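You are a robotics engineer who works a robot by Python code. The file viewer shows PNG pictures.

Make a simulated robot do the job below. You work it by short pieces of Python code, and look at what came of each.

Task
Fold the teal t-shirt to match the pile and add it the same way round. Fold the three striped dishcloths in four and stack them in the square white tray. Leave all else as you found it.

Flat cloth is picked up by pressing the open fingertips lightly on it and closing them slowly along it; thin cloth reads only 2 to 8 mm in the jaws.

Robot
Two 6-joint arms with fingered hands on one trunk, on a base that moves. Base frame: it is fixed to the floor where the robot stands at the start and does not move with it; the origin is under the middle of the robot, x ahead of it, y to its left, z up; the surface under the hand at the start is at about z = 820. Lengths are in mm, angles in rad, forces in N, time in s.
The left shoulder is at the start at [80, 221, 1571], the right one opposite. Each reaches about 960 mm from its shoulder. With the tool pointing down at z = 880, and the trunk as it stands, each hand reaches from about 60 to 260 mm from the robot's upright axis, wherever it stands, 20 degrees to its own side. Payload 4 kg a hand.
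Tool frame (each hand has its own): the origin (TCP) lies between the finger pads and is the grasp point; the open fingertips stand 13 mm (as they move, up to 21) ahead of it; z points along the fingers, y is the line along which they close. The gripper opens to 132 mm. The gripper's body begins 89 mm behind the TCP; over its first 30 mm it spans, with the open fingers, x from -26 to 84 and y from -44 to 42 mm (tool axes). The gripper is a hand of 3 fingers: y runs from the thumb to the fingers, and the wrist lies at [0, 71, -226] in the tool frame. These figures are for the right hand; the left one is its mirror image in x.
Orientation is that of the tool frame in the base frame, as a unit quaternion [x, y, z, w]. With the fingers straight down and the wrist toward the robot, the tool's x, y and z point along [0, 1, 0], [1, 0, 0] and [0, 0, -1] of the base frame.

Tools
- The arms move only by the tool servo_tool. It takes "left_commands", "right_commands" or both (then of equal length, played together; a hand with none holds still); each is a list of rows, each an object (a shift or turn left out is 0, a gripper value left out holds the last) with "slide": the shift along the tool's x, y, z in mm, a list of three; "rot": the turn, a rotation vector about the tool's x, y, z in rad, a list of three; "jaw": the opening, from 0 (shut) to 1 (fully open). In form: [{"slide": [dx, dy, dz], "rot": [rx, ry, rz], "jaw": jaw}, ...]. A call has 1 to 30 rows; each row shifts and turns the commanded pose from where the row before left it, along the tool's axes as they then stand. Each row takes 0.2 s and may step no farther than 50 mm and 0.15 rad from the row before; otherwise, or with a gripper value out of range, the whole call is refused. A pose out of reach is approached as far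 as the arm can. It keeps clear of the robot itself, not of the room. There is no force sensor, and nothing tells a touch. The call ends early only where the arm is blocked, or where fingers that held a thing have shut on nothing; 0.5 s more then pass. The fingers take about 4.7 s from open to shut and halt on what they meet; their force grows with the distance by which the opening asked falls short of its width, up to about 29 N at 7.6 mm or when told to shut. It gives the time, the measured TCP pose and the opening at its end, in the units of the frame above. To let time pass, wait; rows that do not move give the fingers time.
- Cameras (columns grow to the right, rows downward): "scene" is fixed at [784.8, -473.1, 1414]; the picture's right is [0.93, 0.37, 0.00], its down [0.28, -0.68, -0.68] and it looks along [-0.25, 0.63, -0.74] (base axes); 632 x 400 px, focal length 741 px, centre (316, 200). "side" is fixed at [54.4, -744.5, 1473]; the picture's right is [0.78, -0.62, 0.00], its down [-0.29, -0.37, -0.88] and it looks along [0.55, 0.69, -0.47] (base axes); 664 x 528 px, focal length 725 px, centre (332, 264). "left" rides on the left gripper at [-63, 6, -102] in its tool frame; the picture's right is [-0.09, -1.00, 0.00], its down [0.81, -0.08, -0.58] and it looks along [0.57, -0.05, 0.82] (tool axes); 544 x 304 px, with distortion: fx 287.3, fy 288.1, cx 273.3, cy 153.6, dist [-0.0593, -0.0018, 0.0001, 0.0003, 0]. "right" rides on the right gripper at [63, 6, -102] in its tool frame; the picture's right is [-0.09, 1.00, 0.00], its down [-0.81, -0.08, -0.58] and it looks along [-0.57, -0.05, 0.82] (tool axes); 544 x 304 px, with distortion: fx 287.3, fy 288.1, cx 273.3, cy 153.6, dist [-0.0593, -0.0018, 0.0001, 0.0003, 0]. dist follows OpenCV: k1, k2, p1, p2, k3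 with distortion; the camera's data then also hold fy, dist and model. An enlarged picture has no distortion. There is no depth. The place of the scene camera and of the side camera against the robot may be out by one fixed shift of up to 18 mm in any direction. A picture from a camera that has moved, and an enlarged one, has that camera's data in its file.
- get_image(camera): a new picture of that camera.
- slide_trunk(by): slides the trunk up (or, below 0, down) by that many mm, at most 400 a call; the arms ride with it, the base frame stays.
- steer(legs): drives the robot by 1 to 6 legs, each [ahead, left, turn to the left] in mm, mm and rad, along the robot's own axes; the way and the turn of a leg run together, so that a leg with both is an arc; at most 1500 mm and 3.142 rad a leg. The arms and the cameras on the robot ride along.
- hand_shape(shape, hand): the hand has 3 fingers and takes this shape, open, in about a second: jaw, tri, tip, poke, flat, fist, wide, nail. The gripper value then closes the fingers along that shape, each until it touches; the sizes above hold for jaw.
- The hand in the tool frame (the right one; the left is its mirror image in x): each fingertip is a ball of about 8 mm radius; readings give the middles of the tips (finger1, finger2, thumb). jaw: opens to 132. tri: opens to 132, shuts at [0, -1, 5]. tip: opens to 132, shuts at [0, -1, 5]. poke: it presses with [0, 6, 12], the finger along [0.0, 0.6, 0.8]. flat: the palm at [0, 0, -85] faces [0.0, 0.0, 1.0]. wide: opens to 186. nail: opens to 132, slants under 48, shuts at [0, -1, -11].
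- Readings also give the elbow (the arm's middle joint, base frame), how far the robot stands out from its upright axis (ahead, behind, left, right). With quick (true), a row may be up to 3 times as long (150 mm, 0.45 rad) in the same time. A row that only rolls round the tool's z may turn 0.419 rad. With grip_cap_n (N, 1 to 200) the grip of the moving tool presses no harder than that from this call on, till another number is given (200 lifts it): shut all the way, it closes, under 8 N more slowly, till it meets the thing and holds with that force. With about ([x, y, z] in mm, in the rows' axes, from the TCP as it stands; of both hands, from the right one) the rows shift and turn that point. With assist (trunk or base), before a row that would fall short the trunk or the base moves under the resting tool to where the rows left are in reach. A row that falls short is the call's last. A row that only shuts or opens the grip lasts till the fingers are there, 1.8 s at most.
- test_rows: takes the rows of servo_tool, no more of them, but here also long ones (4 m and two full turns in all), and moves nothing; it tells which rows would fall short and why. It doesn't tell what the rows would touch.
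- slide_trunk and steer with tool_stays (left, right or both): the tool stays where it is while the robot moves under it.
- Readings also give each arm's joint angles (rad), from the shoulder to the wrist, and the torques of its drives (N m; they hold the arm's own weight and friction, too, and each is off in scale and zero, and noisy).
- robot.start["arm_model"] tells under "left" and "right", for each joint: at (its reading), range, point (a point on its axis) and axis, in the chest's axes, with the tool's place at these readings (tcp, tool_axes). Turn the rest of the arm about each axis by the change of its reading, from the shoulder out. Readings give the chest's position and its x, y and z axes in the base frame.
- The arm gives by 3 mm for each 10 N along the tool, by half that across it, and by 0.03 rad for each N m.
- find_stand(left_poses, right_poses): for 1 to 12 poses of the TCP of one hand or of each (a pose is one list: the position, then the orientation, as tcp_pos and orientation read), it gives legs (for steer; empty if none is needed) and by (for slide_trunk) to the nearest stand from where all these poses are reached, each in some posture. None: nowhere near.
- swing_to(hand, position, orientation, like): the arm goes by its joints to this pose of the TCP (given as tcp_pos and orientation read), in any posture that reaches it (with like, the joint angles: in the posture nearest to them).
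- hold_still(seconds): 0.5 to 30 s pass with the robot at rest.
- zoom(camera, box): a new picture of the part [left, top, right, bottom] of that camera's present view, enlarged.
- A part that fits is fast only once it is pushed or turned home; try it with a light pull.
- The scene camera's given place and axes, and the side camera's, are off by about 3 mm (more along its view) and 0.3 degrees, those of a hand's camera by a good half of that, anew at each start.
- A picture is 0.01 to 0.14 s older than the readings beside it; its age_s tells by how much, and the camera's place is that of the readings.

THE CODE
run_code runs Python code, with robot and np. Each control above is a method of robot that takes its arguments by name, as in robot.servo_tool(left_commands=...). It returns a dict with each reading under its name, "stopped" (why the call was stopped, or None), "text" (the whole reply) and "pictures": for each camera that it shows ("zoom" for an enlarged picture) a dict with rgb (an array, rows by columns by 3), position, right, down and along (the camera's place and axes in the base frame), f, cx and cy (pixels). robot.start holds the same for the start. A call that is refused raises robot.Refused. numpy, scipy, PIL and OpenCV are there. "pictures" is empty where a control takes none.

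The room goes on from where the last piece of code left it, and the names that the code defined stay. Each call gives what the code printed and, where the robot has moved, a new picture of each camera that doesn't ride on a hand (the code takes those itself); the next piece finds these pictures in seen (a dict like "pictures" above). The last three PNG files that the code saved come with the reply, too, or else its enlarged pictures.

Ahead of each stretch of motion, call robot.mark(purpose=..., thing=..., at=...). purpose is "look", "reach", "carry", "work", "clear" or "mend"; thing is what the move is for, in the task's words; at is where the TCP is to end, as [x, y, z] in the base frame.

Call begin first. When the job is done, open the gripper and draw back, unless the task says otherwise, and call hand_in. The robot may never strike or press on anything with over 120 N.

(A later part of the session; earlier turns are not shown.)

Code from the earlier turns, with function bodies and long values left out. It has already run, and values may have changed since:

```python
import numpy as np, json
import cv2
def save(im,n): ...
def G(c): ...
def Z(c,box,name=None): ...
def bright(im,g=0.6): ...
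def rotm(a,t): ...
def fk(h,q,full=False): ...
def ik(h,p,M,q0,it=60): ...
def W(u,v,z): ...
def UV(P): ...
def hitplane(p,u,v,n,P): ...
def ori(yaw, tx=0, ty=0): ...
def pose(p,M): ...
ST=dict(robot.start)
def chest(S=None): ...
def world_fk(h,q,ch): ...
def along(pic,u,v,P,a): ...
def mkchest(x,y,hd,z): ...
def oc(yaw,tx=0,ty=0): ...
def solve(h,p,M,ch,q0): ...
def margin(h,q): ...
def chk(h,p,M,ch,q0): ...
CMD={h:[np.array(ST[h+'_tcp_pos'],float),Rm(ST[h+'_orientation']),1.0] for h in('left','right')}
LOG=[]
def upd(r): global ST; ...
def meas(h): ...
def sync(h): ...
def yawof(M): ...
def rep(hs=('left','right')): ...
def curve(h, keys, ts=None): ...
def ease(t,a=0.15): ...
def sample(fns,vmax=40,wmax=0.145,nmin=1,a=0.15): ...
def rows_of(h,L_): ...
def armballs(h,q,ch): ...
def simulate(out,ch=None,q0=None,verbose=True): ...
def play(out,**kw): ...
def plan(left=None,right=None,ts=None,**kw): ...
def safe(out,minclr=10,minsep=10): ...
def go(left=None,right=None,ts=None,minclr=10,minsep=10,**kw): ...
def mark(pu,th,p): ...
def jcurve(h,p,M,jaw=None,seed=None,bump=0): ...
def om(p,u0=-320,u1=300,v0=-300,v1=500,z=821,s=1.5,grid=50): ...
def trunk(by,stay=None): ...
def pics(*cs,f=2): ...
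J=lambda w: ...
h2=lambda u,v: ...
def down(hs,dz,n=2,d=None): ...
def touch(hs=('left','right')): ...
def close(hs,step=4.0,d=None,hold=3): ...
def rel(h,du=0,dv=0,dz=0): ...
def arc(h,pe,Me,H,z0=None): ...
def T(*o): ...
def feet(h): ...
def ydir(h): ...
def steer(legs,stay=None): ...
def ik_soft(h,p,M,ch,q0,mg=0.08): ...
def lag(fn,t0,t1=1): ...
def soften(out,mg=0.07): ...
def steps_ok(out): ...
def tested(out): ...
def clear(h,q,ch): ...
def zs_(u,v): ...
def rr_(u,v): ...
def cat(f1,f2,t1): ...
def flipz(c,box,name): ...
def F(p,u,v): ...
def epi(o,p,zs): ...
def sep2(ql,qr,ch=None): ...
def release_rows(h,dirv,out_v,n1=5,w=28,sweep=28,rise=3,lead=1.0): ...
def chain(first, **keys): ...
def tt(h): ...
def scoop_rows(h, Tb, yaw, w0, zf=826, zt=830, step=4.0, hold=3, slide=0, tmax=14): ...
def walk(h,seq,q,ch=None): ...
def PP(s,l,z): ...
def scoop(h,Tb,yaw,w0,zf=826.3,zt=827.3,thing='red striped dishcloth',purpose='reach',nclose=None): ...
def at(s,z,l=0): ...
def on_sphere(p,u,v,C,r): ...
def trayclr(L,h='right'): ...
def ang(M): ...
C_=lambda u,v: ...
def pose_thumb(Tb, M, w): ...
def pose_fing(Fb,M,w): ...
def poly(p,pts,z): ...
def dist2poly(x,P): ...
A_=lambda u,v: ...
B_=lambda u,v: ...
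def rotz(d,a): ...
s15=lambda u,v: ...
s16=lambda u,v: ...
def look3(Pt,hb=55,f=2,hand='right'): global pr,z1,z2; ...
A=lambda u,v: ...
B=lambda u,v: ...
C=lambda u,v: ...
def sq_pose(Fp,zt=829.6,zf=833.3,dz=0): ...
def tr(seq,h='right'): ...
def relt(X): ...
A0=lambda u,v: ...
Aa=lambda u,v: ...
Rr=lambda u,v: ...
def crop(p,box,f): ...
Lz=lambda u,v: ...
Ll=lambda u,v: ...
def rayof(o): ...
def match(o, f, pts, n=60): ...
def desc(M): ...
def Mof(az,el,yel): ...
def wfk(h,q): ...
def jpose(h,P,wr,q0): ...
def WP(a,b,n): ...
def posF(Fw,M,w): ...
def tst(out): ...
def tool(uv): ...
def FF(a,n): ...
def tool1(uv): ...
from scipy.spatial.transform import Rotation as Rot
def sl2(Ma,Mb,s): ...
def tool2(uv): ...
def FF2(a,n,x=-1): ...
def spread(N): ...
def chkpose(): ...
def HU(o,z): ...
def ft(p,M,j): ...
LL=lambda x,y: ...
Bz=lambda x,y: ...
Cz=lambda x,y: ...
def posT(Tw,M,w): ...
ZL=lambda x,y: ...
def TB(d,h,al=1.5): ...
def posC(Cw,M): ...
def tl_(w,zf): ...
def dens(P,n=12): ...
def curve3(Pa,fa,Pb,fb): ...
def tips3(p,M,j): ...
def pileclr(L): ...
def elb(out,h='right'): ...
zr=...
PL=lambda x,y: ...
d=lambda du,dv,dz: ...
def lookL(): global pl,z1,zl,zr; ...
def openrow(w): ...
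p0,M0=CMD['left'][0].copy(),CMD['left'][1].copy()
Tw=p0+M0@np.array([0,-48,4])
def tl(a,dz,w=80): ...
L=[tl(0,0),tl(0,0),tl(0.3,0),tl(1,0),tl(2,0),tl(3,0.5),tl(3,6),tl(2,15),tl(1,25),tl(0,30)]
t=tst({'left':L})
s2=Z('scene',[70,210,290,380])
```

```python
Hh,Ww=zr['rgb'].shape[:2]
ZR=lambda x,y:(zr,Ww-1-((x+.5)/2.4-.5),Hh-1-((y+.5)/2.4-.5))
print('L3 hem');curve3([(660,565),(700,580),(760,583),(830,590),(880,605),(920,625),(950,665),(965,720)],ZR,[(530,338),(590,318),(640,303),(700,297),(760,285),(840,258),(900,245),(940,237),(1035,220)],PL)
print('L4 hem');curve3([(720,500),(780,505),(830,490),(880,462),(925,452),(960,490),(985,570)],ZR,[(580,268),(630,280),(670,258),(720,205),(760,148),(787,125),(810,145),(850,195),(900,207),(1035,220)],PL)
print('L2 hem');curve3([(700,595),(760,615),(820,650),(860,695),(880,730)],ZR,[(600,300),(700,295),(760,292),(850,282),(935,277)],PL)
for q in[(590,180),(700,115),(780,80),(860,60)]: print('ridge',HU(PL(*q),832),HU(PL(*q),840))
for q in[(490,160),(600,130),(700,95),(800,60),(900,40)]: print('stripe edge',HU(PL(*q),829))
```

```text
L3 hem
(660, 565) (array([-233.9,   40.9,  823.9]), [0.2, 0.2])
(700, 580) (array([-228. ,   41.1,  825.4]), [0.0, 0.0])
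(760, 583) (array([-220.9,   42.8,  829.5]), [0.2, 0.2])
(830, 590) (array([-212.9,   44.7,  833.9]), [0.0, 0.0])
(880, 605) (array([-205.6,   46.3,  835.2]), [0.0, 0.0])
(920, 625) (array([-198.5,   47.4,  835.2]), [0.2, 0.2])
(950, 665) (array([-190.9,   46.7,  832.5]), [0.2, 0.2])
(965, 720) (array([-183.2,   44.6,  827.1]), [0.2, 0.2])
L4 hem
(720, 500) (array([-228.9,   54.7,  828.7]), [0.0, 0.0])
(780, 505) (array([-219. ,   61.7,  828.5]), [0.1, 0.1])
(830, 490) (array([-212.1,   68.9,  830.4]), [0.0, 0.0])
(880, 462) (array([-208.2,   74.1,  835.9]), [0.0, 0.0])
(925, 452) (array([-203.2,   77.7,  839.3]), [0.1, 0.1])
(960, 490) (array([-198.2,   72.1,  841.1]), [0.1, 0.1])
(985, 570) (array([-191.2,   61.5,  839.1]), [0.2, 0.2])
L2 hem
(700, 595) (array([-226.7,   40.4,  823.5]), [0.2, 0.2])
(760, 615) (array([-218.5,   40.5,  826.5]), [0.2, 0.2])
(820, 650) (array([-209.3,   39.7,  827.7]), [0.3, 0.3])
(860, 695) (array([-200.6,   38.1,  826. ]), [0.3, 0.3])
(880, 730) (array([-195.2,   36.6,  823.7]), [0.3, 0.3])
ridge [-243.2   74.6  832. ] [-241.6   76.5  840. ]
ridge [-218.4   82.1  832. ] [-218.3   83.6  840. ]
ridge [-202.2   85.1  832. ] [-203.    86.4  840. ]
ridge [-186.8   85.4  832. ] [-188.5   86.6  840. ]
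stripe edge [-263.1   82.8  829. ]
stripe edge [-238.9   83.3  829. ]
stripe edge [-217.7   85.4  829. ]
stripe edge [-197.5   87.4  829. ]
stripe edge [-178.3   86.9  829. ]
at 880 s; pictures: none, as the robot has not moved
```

```python
for i,s in enumerate(LOG):
    if s['clock']>740:
        o=[]
        for h in('left','right'):
            M=Rot.from_quat(s[h+'_orientation']).as_matrix();p=np.array(s[h+'_tcp_pos'])
            if UV(p)[2]<940:
                tp=[UV(p+M@np.array(c)) for c in s[h+'_fingertips']]
                o.append('%s F%s T%s w%.0f %s'%(h[0],((tp[0]+tp[1])/2).round(1),tp[2].round(1),s[h+'_width'],desc(M).split(' z')[0]))
        print(i,s['clock'],' | '.join(o))
```

```text
245 742.5 
246 756.5 
247 758.0 
248 760.0 
249 764.6 
250 766.8 
251 775.1 
252 779.6 
253 792.6 l F[-126.6  289.6  909.6] T[-122.2  290.5  913.5] w0 x az-86 el-0 y az-176 el-8 | r F[-126.1   87.4  909.4] T[-120.5   89.2  911.2] w0 x az-75 el-0 y az-165 el-8
254 795.8 l F[-264.8  278.6  847.2] T[-263.   278.6  853. ] w0 x az-86 el0 y az-176 el-28 | r F[-253.8   77.1  850.4] T[-248.8   78.8  855.7] w0 x az-69 el-0 y az-159 el-28
255 799.5 l F[-336.2  280.8  838. ] T[-295.7  284.   865.6] w32 x az-86 el0 y az-176 el-33 | r F[-331.8   59.   837.2] T[-293.9   73.9  864.9] w31 x az-69 el-0 y az-159 el-33
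256 804.9 r F[-244.7  251.2  837.2] T[-242.6  318.7  836.2] w49 x az-2 el0 y az-92 el2
257 809.4 r F[-245.4  240.2  855. ] T[-243.8  257.4  855.5] w14 x az-2 el0 y az-92 el7
258 814.2 r F[-235.1  111.2  851.6] T[-235.5  123.5  862.3] w14 x az5 el-0 y az-85 el-32
259 816.9 r F[-241.5   36.9  842.5] T[-236.3   70.2  855.8] w20 x az-9 el-0 y az-99 el-20
260 820.2 r F[-196.   144.8  871.3] T[-223.8  197.5  844.6] w49 x az28 el0 y az-62 el25
261 822.2 r F[-184.2  106.6  897.6] T[-212.   159.3  870.9] w49 x az28 el0 y az-62 el25
262 827.7 r F[-210.4  149.8  847.9] T[-204.1  159.5  849.3] w9 x az-37 el33 y az-130 el4
263 830.9 r F[-183.    76.6  856.6] T[-179.3   85.6  863.4] w9 x az-12 el-17 y az-108 el-20
264 832.9 r F[-178.8   56.6  852.6] T[-183.7   64.9  859.6] w8 x az22 el8 y az-64 el-21
265 842.0 r F[-177.    52.6  841. ] T[-196.6   93.8  859.6] w32 x az23 el8 y az-64 el-21
266 843.8 r F[-182.2   26.9  875.8] T[-198.3   69.8  884.3] w31 x az19 el4 y az-70 el-10
267 847.7 r F[-248.5   25.9  838. ] T[-244.4   68.9  839.4] w26 x az-6 el-0 y az-96 el0
268 849.3 r F[-261.6   27.1  835.6] T[-257.5   70.1  836.7] w27 x az-6 el-0 y az-96 el0
269 850.4 r F[-264.6   32.   830.2] T[-266.5   74.9  833.6] w27 x az2 el0 y az-88 el-3
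270 853.6 r F[-265.8   66.6  843. ] T[-266.7   64.8  846.5] w0 x az2 el0 y az-88 el10
271 867.6 r F[-275.2   30.4  854.6] T[-275.    33.1  857.6] w0 x az-2 el-0 y az-92 el8
272 873.3 l F[-264.4   59.8  856.4] T[-188.1   33.5  854. ] w63 x az-109 el-4 y az161 el3 | r F[-376.3 -118.3  907.2] T[-311.7  -80.4  937.8] w63 x az-60 el-0 y az-150 el-22
273 874.7 l F[-264.    65.8  834.7] T[-187.6   39.4  832.3] w63 x az-109 el-4 y az161 el3 | r F[-376.4 -118.3  907.2] T[-311.8  -80.4  937.8] w63 x az-60 el-0 y az-150 el-22
274 876.0 l F[-274.    70.   834.6] T[-187.6   39.7  831.9] w75 x az-109 el-5 y az161 el2 | r F[-376.3 -118.3  907.2] T[-311.7  -80.4  937.8] w63 x az-60 el-0 y az-150 el-22
275 880.0 l F[-277.3   70.1  863.8] T[-186.5   38.6  861. ] w79 x az-109 el-4 y az161 el2 | r F[-376.3 -118.2  907.2] T[-311.7  -80.3  937.8] w63 x az-60 el-0 y az-150 el-22
at 880 s; pictures: none, as the robot has not moved
```

```python
sync('left')
Ms=oc(-186,-1.2,0);ws=30
def pf1(u,v,z,M=Ms,w=ws): return W(u,v,z)-M@np.array([12,w/2+8,5])
kl=[(pf1(-250,84,860),oc(-192,-1.2,-2),J(ws)),(pf1(-234,96,850),Ms,J(ws)),(pf1(-236,93,839.5),Ms,J(ws))]
out=plan(left=kl,vmax=8)
st=[(pf1(-236-3*i,93-5.2*i,838),Ms,J(ws)) for i in range(1,7)]
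out['left']+=st
for r_ in out['left'][::3]+out['left'][-1:]: print(tips3(*r_))
t=tst(out);print(len(out['left']),t[:60]);ok=safe(out)
if ok and t.startswith('every row'):
    mark('mend','blue striped dishcloth',st[-1][0]);play(out);chkpose();lookL()
```

```text
[array([-258.2,   53. ,  862.1]), array([-250.5,   75.7,  863.9]), array([-210.7,   49.6,  862.2])]
[array([-256. ,   72.2,  861.4]), array([-249.5,   95.2,  862.8]), array([-208.4,   71.4,  861.7])]
[array([-250.9,   86.6,  859.6]), array([-245.9,  110. ,  860.5]), array([-203.4,   88.6,  860.1])]
[array([-237.3,   95.2,  854.1]), array([-234. ,  119. ,  854.4]), array([-190.1,  100.9,  854.3])]
[array([-235.4,   93.7,  841.3]), array([-232.9,  117.6,  841.3]), array([-188.4,  100.8,  841.3])]
[array([-242. ,   82.6,  838. ]), array([-239.5,  106.5,  838. ]), array([-195. ,   89.7,  838. ])]
[array([-251.,   67.,  838.]), array([-248.5,   90.9,  838. ]), array([-204. ,   74.1,  838. ])]
[array([-254. ,   61.8,  838. ]), array([-251.5,   85.7,  838. ]), array([-207. ,   68.9,  838. ])]
20 every row is in reach
left fingertips at the last pose, as n
rows 20 [ikerr,jmargin,clear,dq] {'left': [0, 0.58, (100, 'cam/top'), 0.03]} sep 113 {'left': [-0.75, 0.33, 0.0, 1.07, -0.56, -0.95, -2.14]}
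left [-229.8   71.8  842.3] err 0.6 0.007 w 30.7 [-0.752, 0.318, 0.0, 1.086, -0.557, -0.96, -2.154]
right [-346.1 -100.3  927.5] err 1.2 0.005 w 63.3 [0.674, -0.316, 0.0, 1.909, 1.065, -1.367, 1.707]
stopped None
[array([-251.5,   86.2,  837.6]), array([-253.1,   62.6,  837.2]), array([-206.6,   69.2,  838.2])] x az-96 el-0 y az174 el2 z az170 el-88 [-1.68, 14.96, -0.72, 7.7, -0.45, 0.23, 0.12]
at 885 s; pictures: scene, side, d.png, b.png, e.png
```

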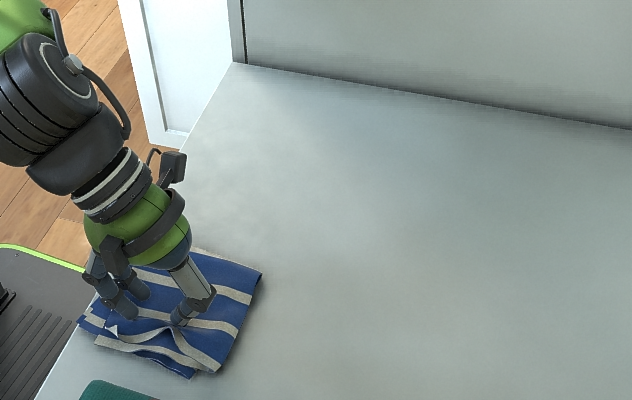

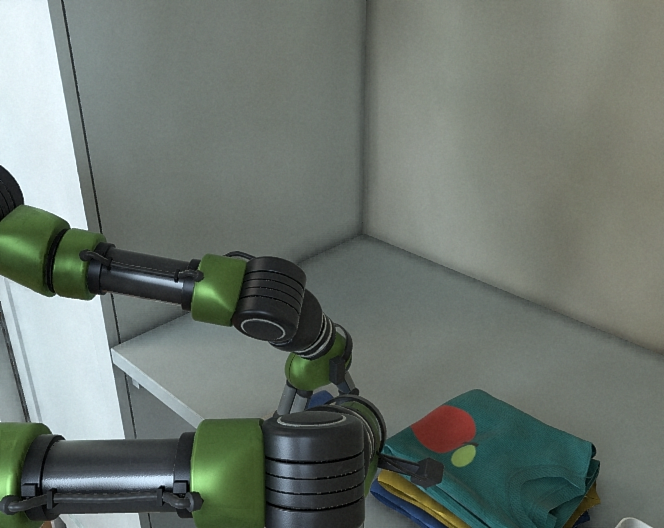

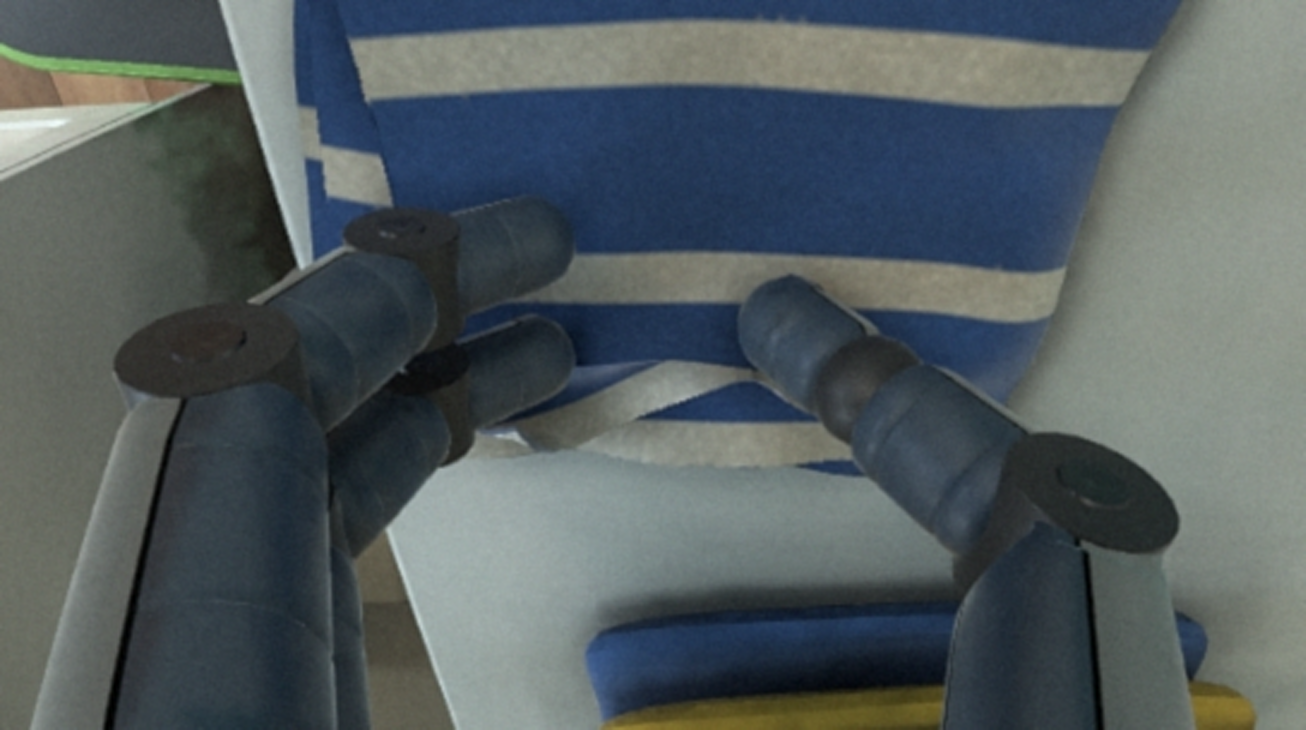

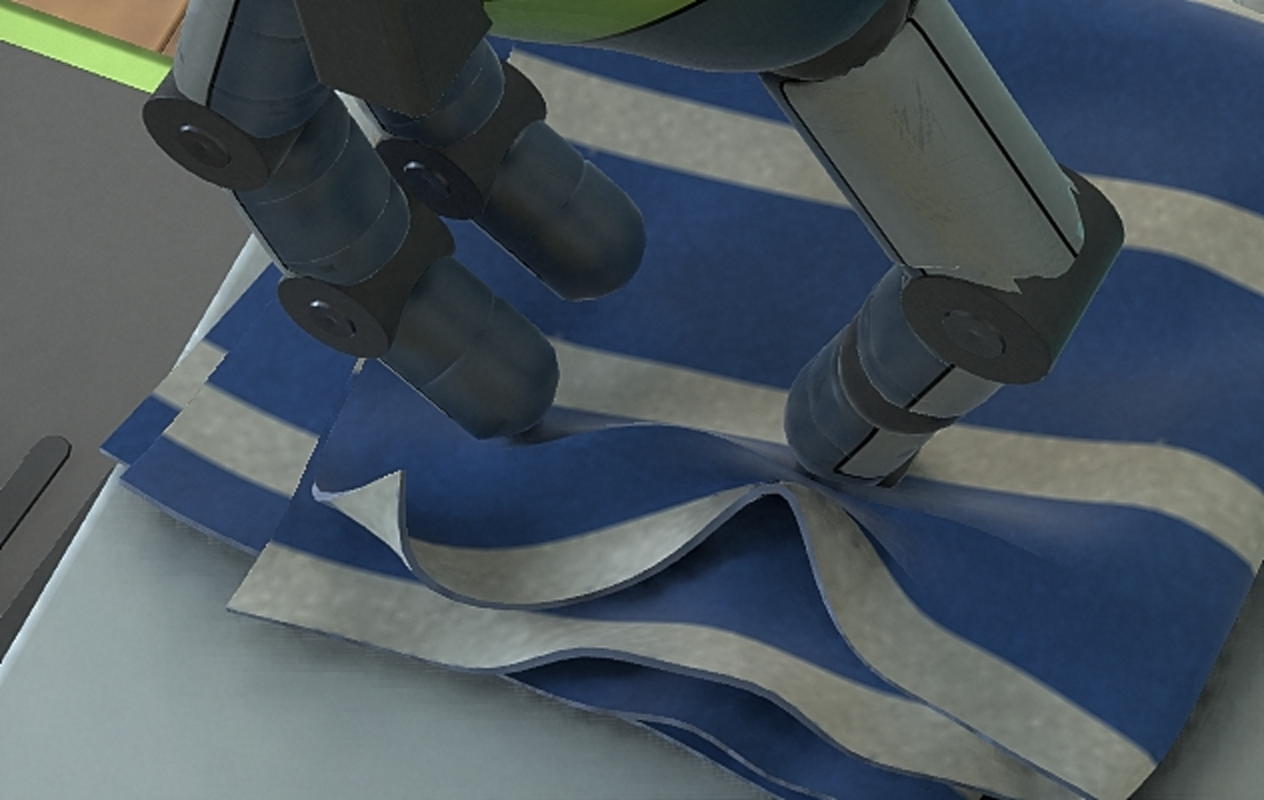

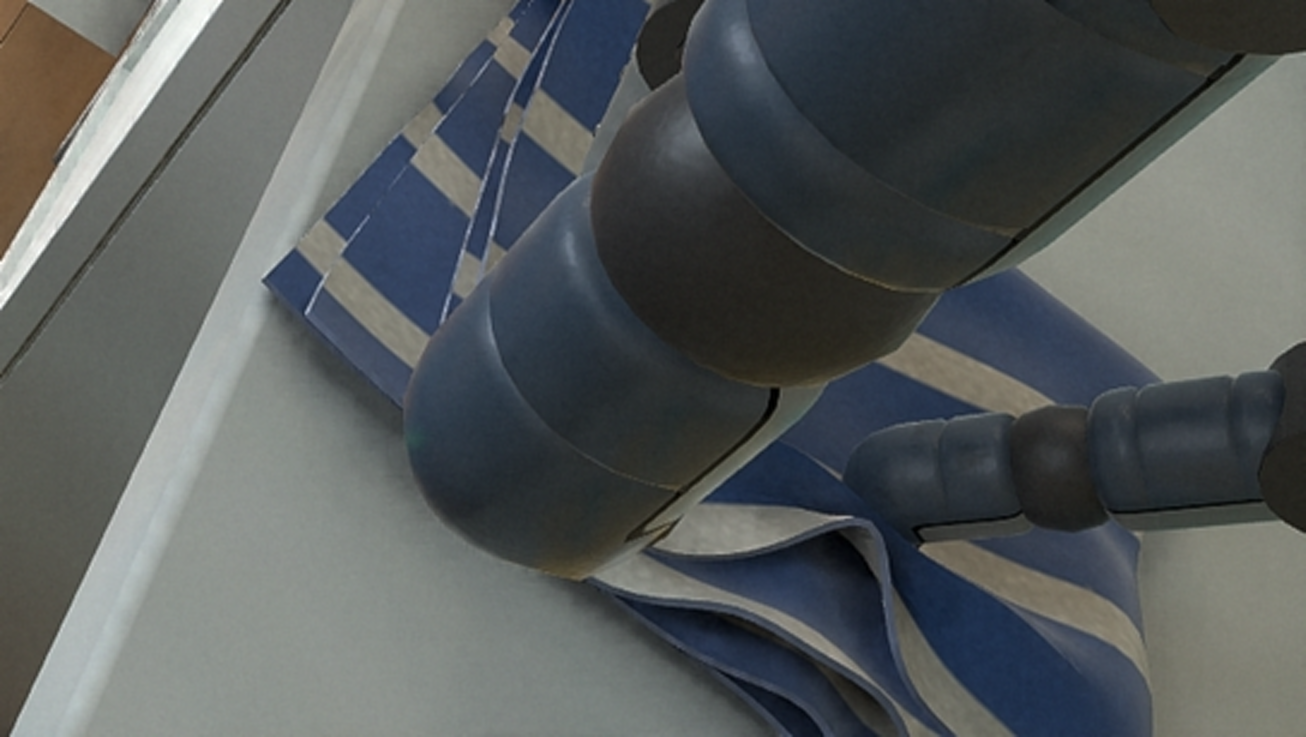

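```python
print('L1',T(B(100,450),ZR(262,282)),'L2',T(B(120,481),ZR(305,315)))
print('L3',HU(B(227,609),825))
for q in[(270,543),(315,455),(355,365)]: print('L3 edge',HU(B(*q),825))
print('L4 base',HU(B(315,492),827),T(B(315,492),PL(485,432)),'tip',T(B(401,471),PL(515,432)))
for q in[(345,25),(368,100),(395,200)]: print('L4 edge',HU(PL(*q),828))
for q in[(560,5),(520,140),(490,245),(455,290)]: print('L4 edge zr',HU(ZR(*q),828))
for q in[(540,25),(505,130),(470,240),(442,320)]: print('L3 edge zr',HU(ZR(*q),826))
print('L4 hem');curve3([(660,552),(720,560),(780,548),(830,528),(865,522),(888,560)],ZR,[(520,437),(560,448),(600,435),(660,410),(720,388),(752,378),(790,405)],PL)
for q in[(480,606),(560,604)]: print('L4 hem scene',HU(B(*q),828))
for q in[(350,640),(480,670)]: print('L3 hem scene',HU(B(*q),825))
s2=Z('scene',[60,220,280,390]);save(cv2.resize(s2['rgb'],None,fx=2,fy=2,interpolation=cv2.INTER_CUBIC),'t.png')
```

```text
L1 (array([-304.2,   45.4,  823.6]), [0.8, 0.8]) L2 (array([-297.5,   39.8,  827.6]), [0.9, 0.9])
L3 [-276.    26.4  825. ]
L3 edge [-275.1   36.8  825. ]
L3 edge [-275.4   50.5  825. ]
L3 edge [-276.6   64.8  825. ]
L4 base [-271.9   44.3  827. ] (array([-267.9,   41. ,  832.9]), [1.0, 1.0]) tip (array([-258.7,   44.9,  836.7]), [0.6, 0.6])
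L4 edge [-278.5  119.9  828. ]
L4 edge [-277.4  108.3  828. ]
L4 edge [-276.7   90.9  828. ]
L4 edge zr [-275.5  148.2  828. ]
L4 edge zr [-275.  106.  828.]
L4 edge zr [-274.6   77.7  828. ]
L4 edge zr [-277.7   63.6  828. ]
L3 edge zr [-277.1  142.3  826. ]
L3 edge zr [-277.3  109.1  826. ]
L3 edge zr [-277.1   78.7  826. ]
L3 edge zr [-277.4   58.4  826. ]
L4 hem
(660, 552) (array([-236.2,   39.5,  827.2]), [0.1, 0.1])
(720, 560) (array([-226.5,   44.8,  827.4]), [0.1, 0.1])
(780, 548) (array([-219.4,   50.6,  830.6]), [0.0, 0.0])
(830, 528) (array([-214.6,   55.7,  834.6]), [0.0, 0.0])
(865, 522) (array([-210.7,   57.9,  837.3]), [0.1, 0.1])
(888, 560) (array([-206.1,   53.8,  836.9]), [0.1, 0.1])
L4 hem scene [-243.7   33.6  828. ]
L4 hem scene [-234.    36.5  828. ]
L3 hem scene [-258.8   26.3  825. ]
L3 hem scene [-241.    26.6  825. ]
at 885 s; pictures: t.png
```

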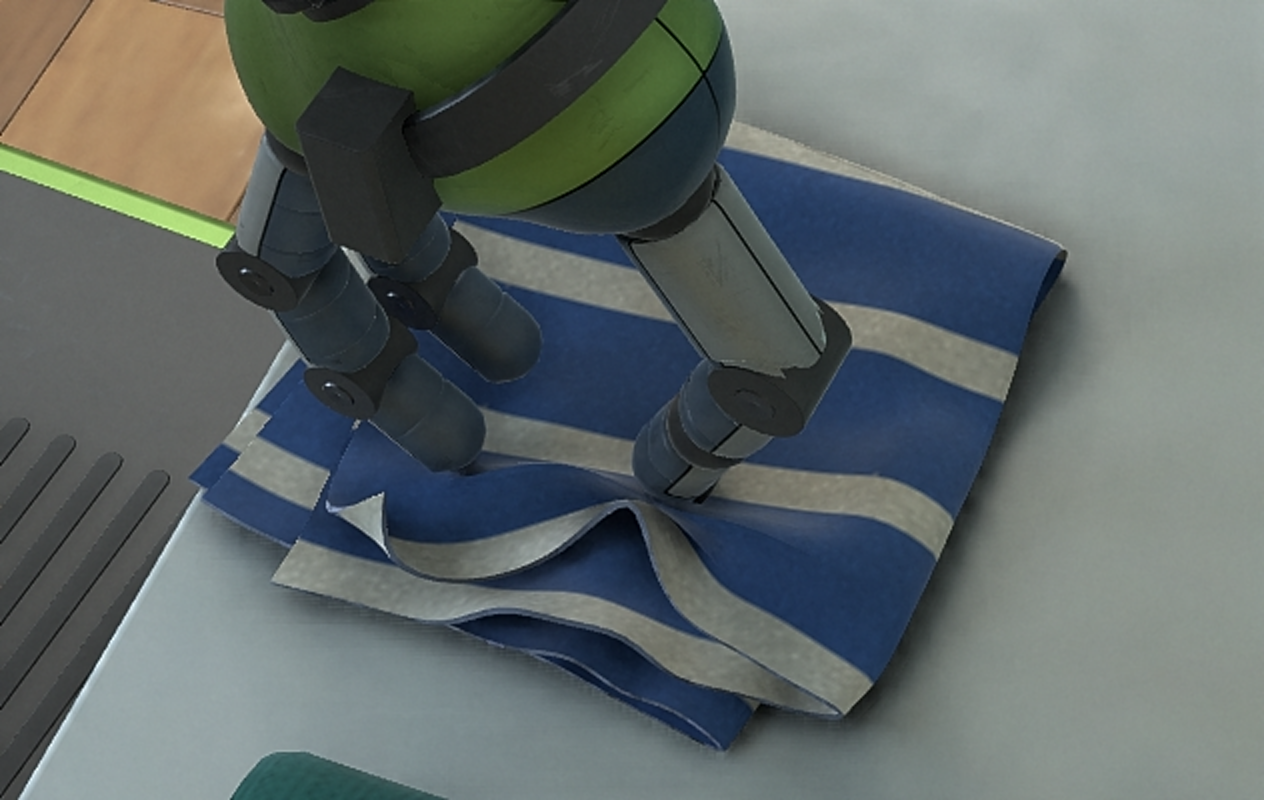

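```python
sync('left')
def grow(w,Tu,Tv,zf,zt,yaw=-182,jw=None):
    t=np.degrees(np.arcsin(np.clip((zt-zf)/(w+16),-.4,.4)))-np.degrees(1/(w+16));M=oc(yaw,t,0)
    return (W(Tu,Tv,zt)-M@np.array([0,-w/2-8.8,4]),M,J(w if jw is None else jw))
kl=[grow(46,-209,68,848,848),grow(46,-224,58,847,849),grow(46,-226,57,838,841),grow(46,-226,57,832.8,835.3)]
out=plan(left=kl,vmax=6)
for r_ in out['left'][::2]+out['left'][-1:]: print(tips3(*r_))
t=tst(out);print(len(out['left']),t[:60]);ok=safe(out)
if ok and t.startswith('every row'):
    mark('mend','blue striped dishcloth',kl[-1][0]);play(out);chkpose();lookL()
```

```text
[array([-262.5,   63.1,  839.1]), array([-260. ,   87. ,  839.1]), array([-199.6,   68.6,  838.5])]
[array([-266.6,   61.2,  845. ]), array([-264.9,   85.2,  845.1]), array([-203.9,   68.8,  844.7])]
[array([-272.2,   58.2,  848. ]), array([-271.4,   82.2,  848. ]), array([-209.8,   68. ,  848. ])]
[array([-280.7,   52.9,  847.5]), array([-279.8,   76.9,  847.5]), array([-218.3,   62.8,  848.5])]
[array([-287.3,   48.1,  846.9]), array([-286.4,   72.1,  846.9]), array([-224.9,   58. ,  849. ])]
[array([-289.1,   47.2,  837.3]), array([-288.3,   71.2,  837.3]), array([-226.8,   57. ,  840.2])]
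[array([-289.1,   47.2,  832.8]), array([-288.3,   71.2,  832.8]), array([-226.8,   57. ,  835.3])]
[array([-289.1,   47.2,  832.8]), array([-288.3,   71.2,  832.8]), array([-226.8,   57. ,  835.3])]
13 every row is in reach
left fingertips at the last pose, as n
rows 13 [ikerr,jmargin,clear,dq] {'left': [0, 0.85, (95, 'cam/top'), 0.03]} sep 98 {'left': [-0.84, 0.3, 0.0, 1.08, -0.67, -1.01, -1.96]}
left [-257.6   57.6  838.9] err 0.7 0.006 w 47.2 [-0.843, 0.291, 0.0, 1.1, -0.679, -1.019, -1.955]
right [-346.1 -100.3  927.5] err 1.2 0.005 w 63.3 [0.674, -0.316, 0.0, 1.909, 1.065, -1.365, 1.707]
stopped None
[array([-287.8,   70.9,  833.1]), array([-289. ,   47.4,  832.5]), array([-225.9,   56.8,  836. ])] x az-92 el-0 y az178 el-2 z az-2 el-88 [-1.03, 14.44, -0.85, 6.95, -0.63, 0.32, 0.13]
at 887 s; pictures: scene, side, d.png, b.png, e.png
```

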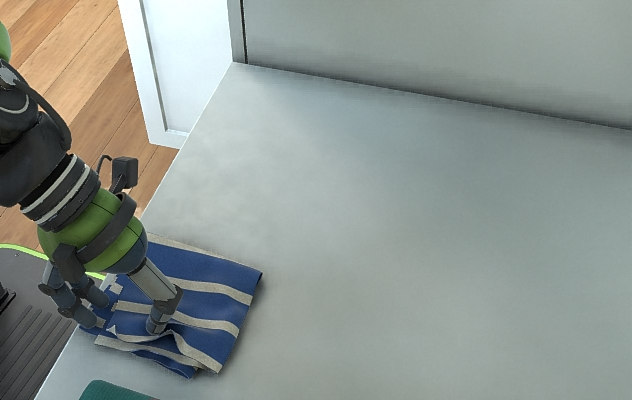

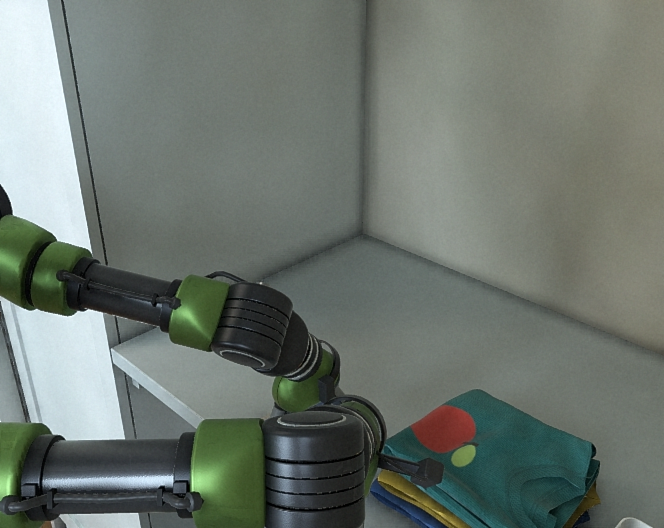

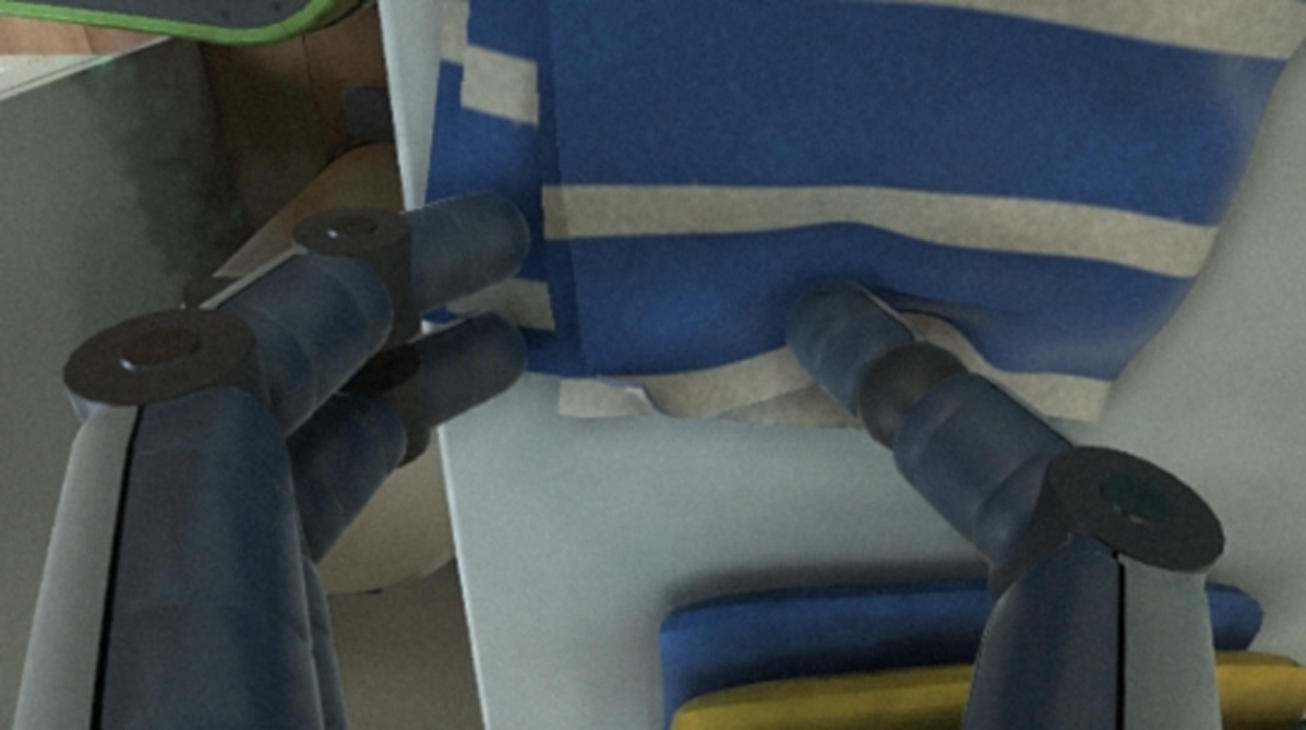

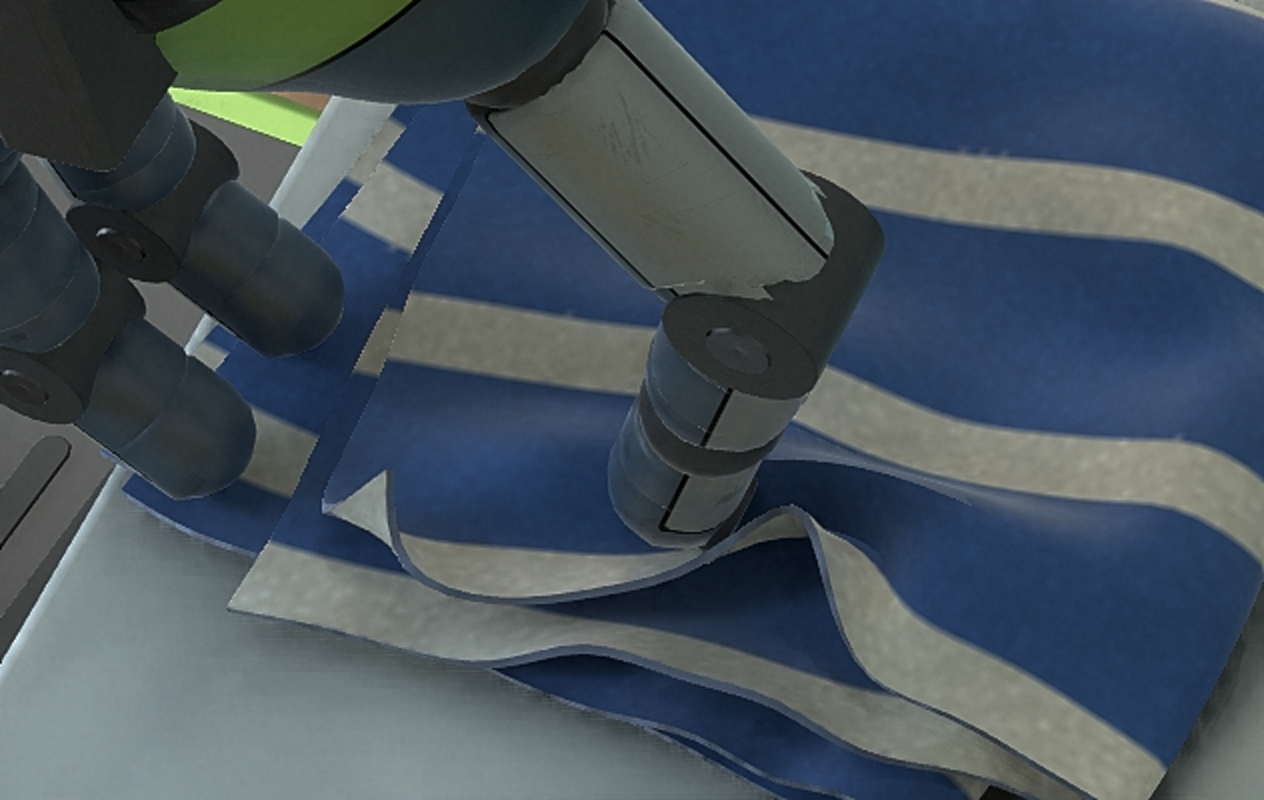

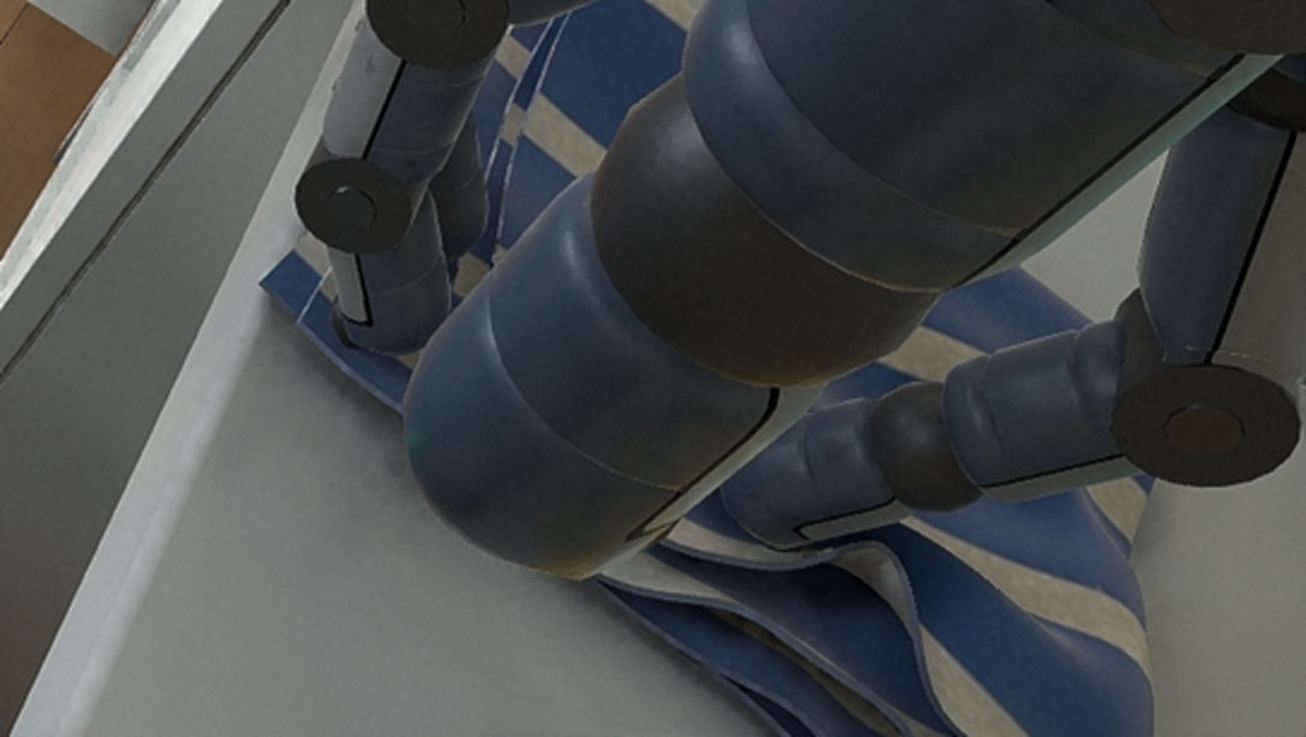

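```python
L=[grow(w,-226,57,832.8,835.3) for w in(42,38,34,30,26)]
mark('mend','blue striped dishcloth',grow(4,-226,57,833,836)[0]);play({'left':L});chkpose();lookL()
print(robot.test_rows(left_commands=[{'slide':[0,0,0]}])['text'])
```

```text
left [-247.6   57.6  838.1] err 0.5 0.008 w 25.8 [-0.827, 0.305, 0.0, 1.075, -0.688, -0.993, -1.951]
right [-346.1 -100.2  927.5] err 1.2 0.005 w 63.3 [0.674, -0.316, 0.0, 1.909, 1.065, -1.365, 1.707]
stopped None
[array([-267. ,   70.7,  832.2]), array([-268.5,   46.9,  832.5]), array([-225.3,   56.5,  834.6])] x az-92 el0 y az178 el-2 z az-10 el-88 [-1.04, 14.35, -1.01, 6.76, -0.48, 0.28, 0.07]
every row is in reach
left fingertips at the last pose, as now bent (base frame): [[445.0, -164.0, 832.0], [447.0, -187.0, 832.0], [488.0, -172.0, 835.0]]
at 889 s; pictures: scene, side, d.png, b.png, e.png
```

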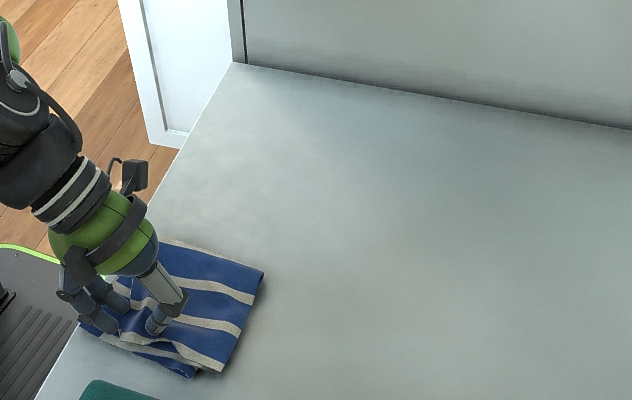

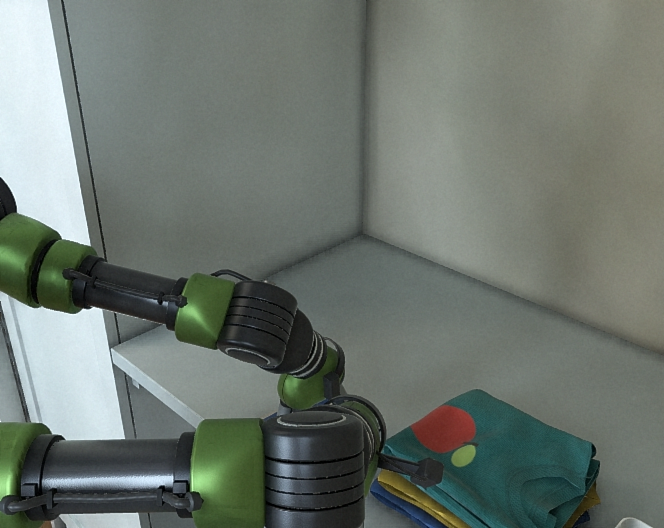

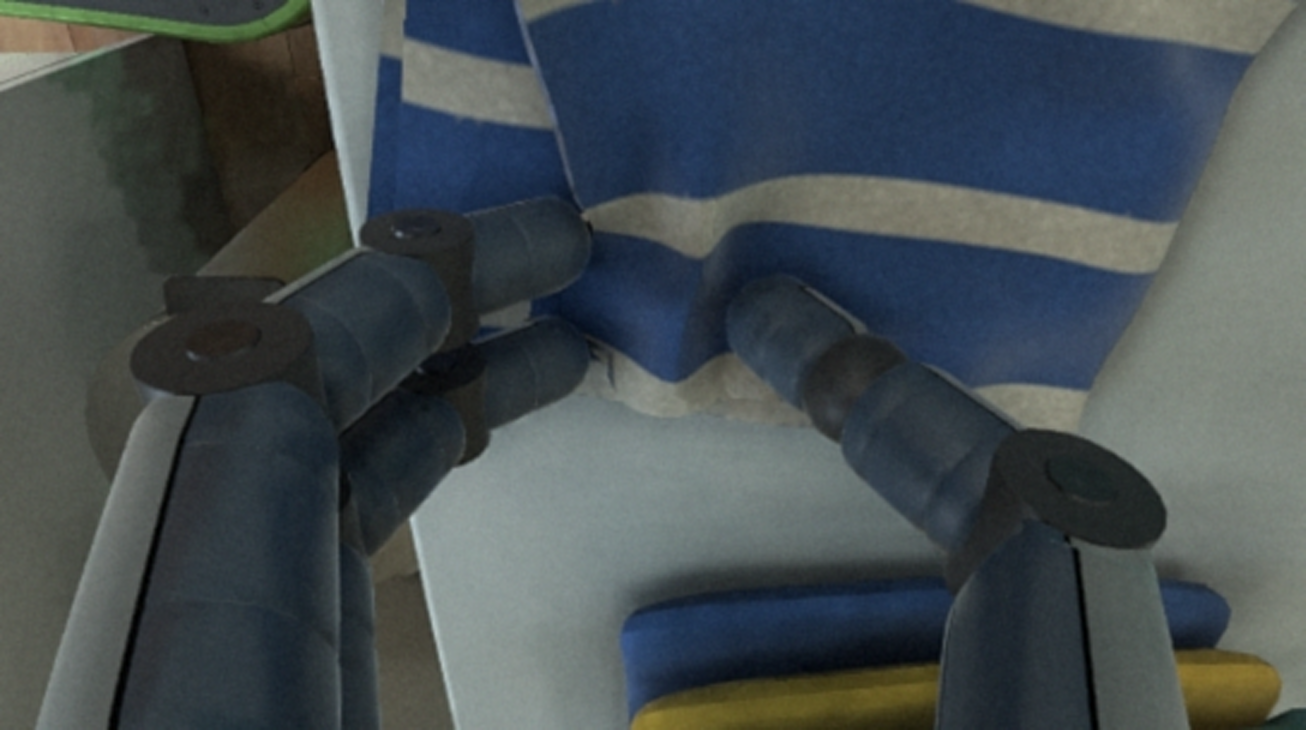

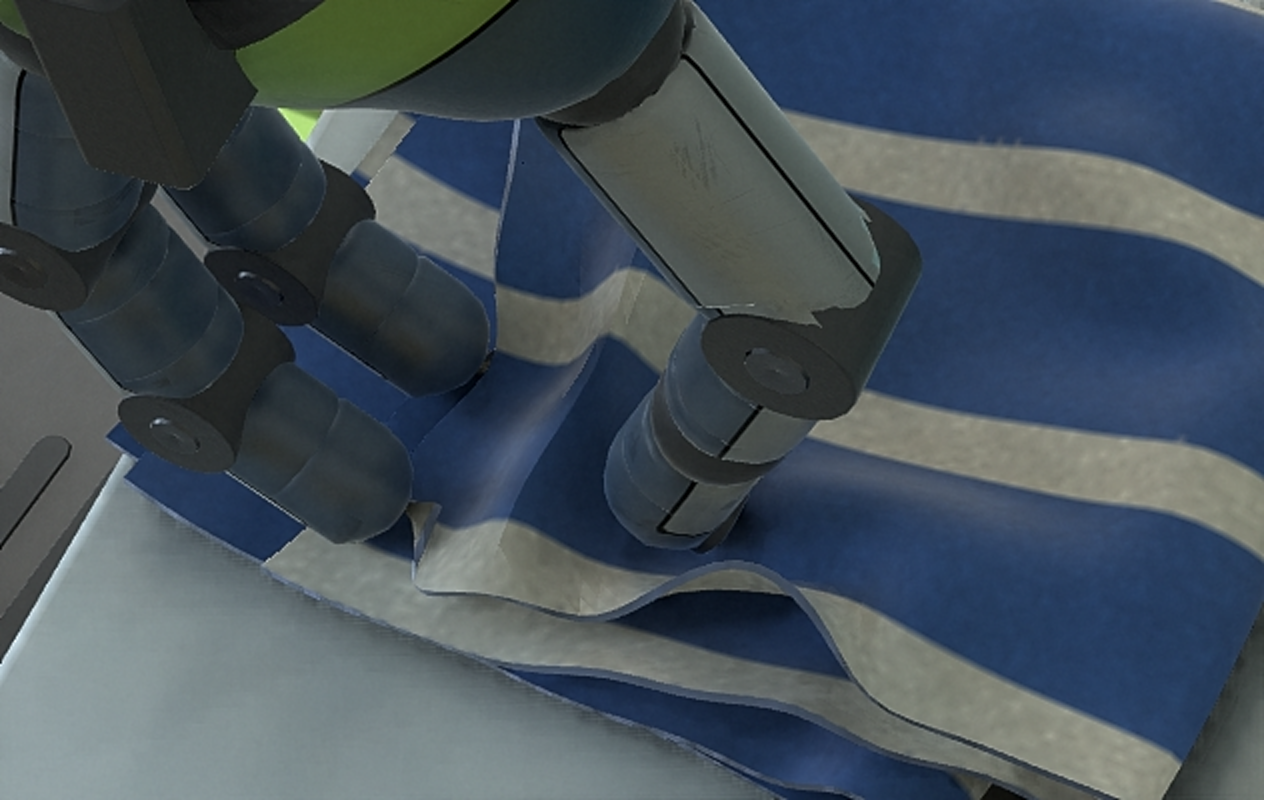

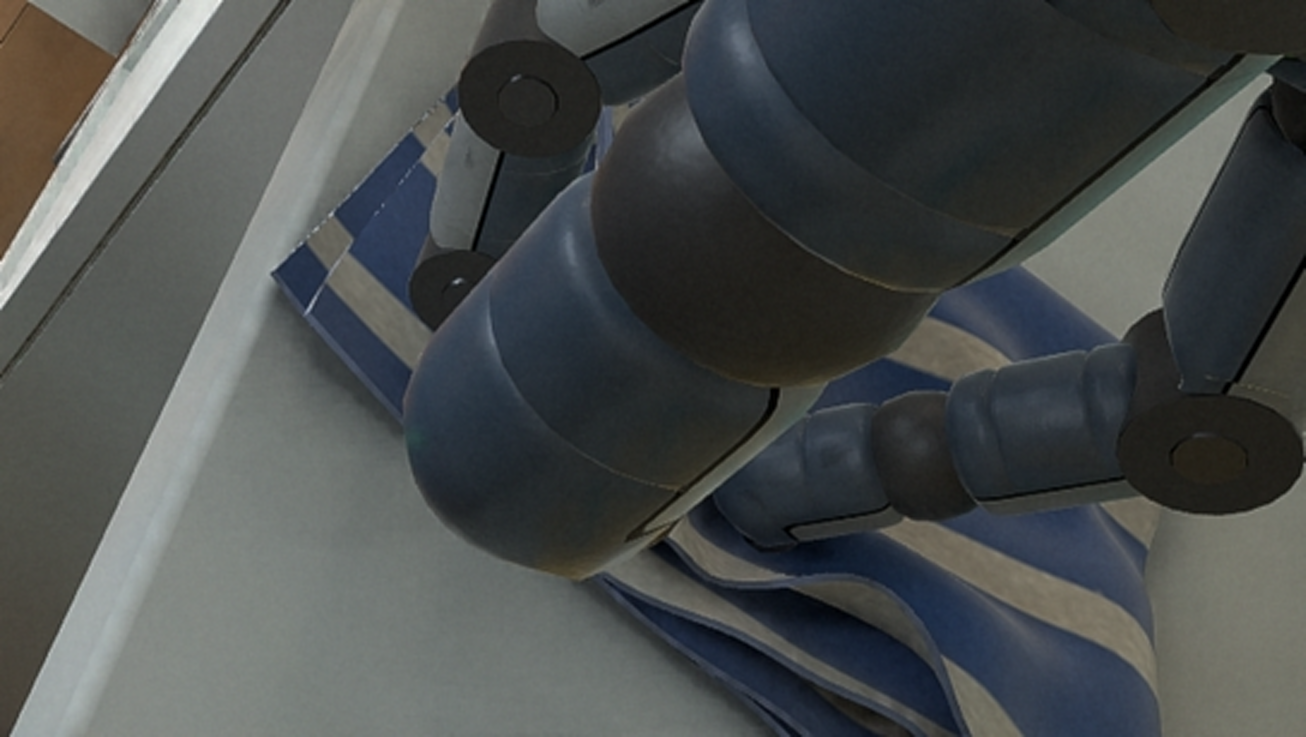

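```python
L=[grow(w,-226,57,833,835.3) for w in(22,18,14)]+[grow(9,-226,57,833.2,835.4,jw=0),grow(4,-226,57,833.6,835.6,jw=0)]
L+=[L[-1],L[-1]]
play({'left':L});chkpose();lookL();print(ST['left_fingertips'])
```

```text
left [-236.8   56.9  839.1] err 0.5 0.004 w 9.2 [-0.815, 0.328, 0.0, 1.044, -0.698, -0.979, -1.955]
right [-346.2 -100.3  927.6] err 1.3 0.005 w 63.3 [0.674, -0.316, 0.0, 1.909, 1.065, -1.365, 1.707]
stopped None
[array([-243.4,   69.5,  836.5]), array([-244.3,   45.8,  835.9]), array([-232.1,   57.1,  840.1])] x az-92 el0 y az178 el-3 z az-3 el-87 [-1.27, 14.38, -1.01, 6.97, -0.55, 0.27, 0.1]
[[-12.4, 7.1, 2.3], [11.3, 7.2, 2.9], [-0.4, -4.8, -0.8]]
at 891 s; pictures: scene, side, d.png, b.png, e.png
```

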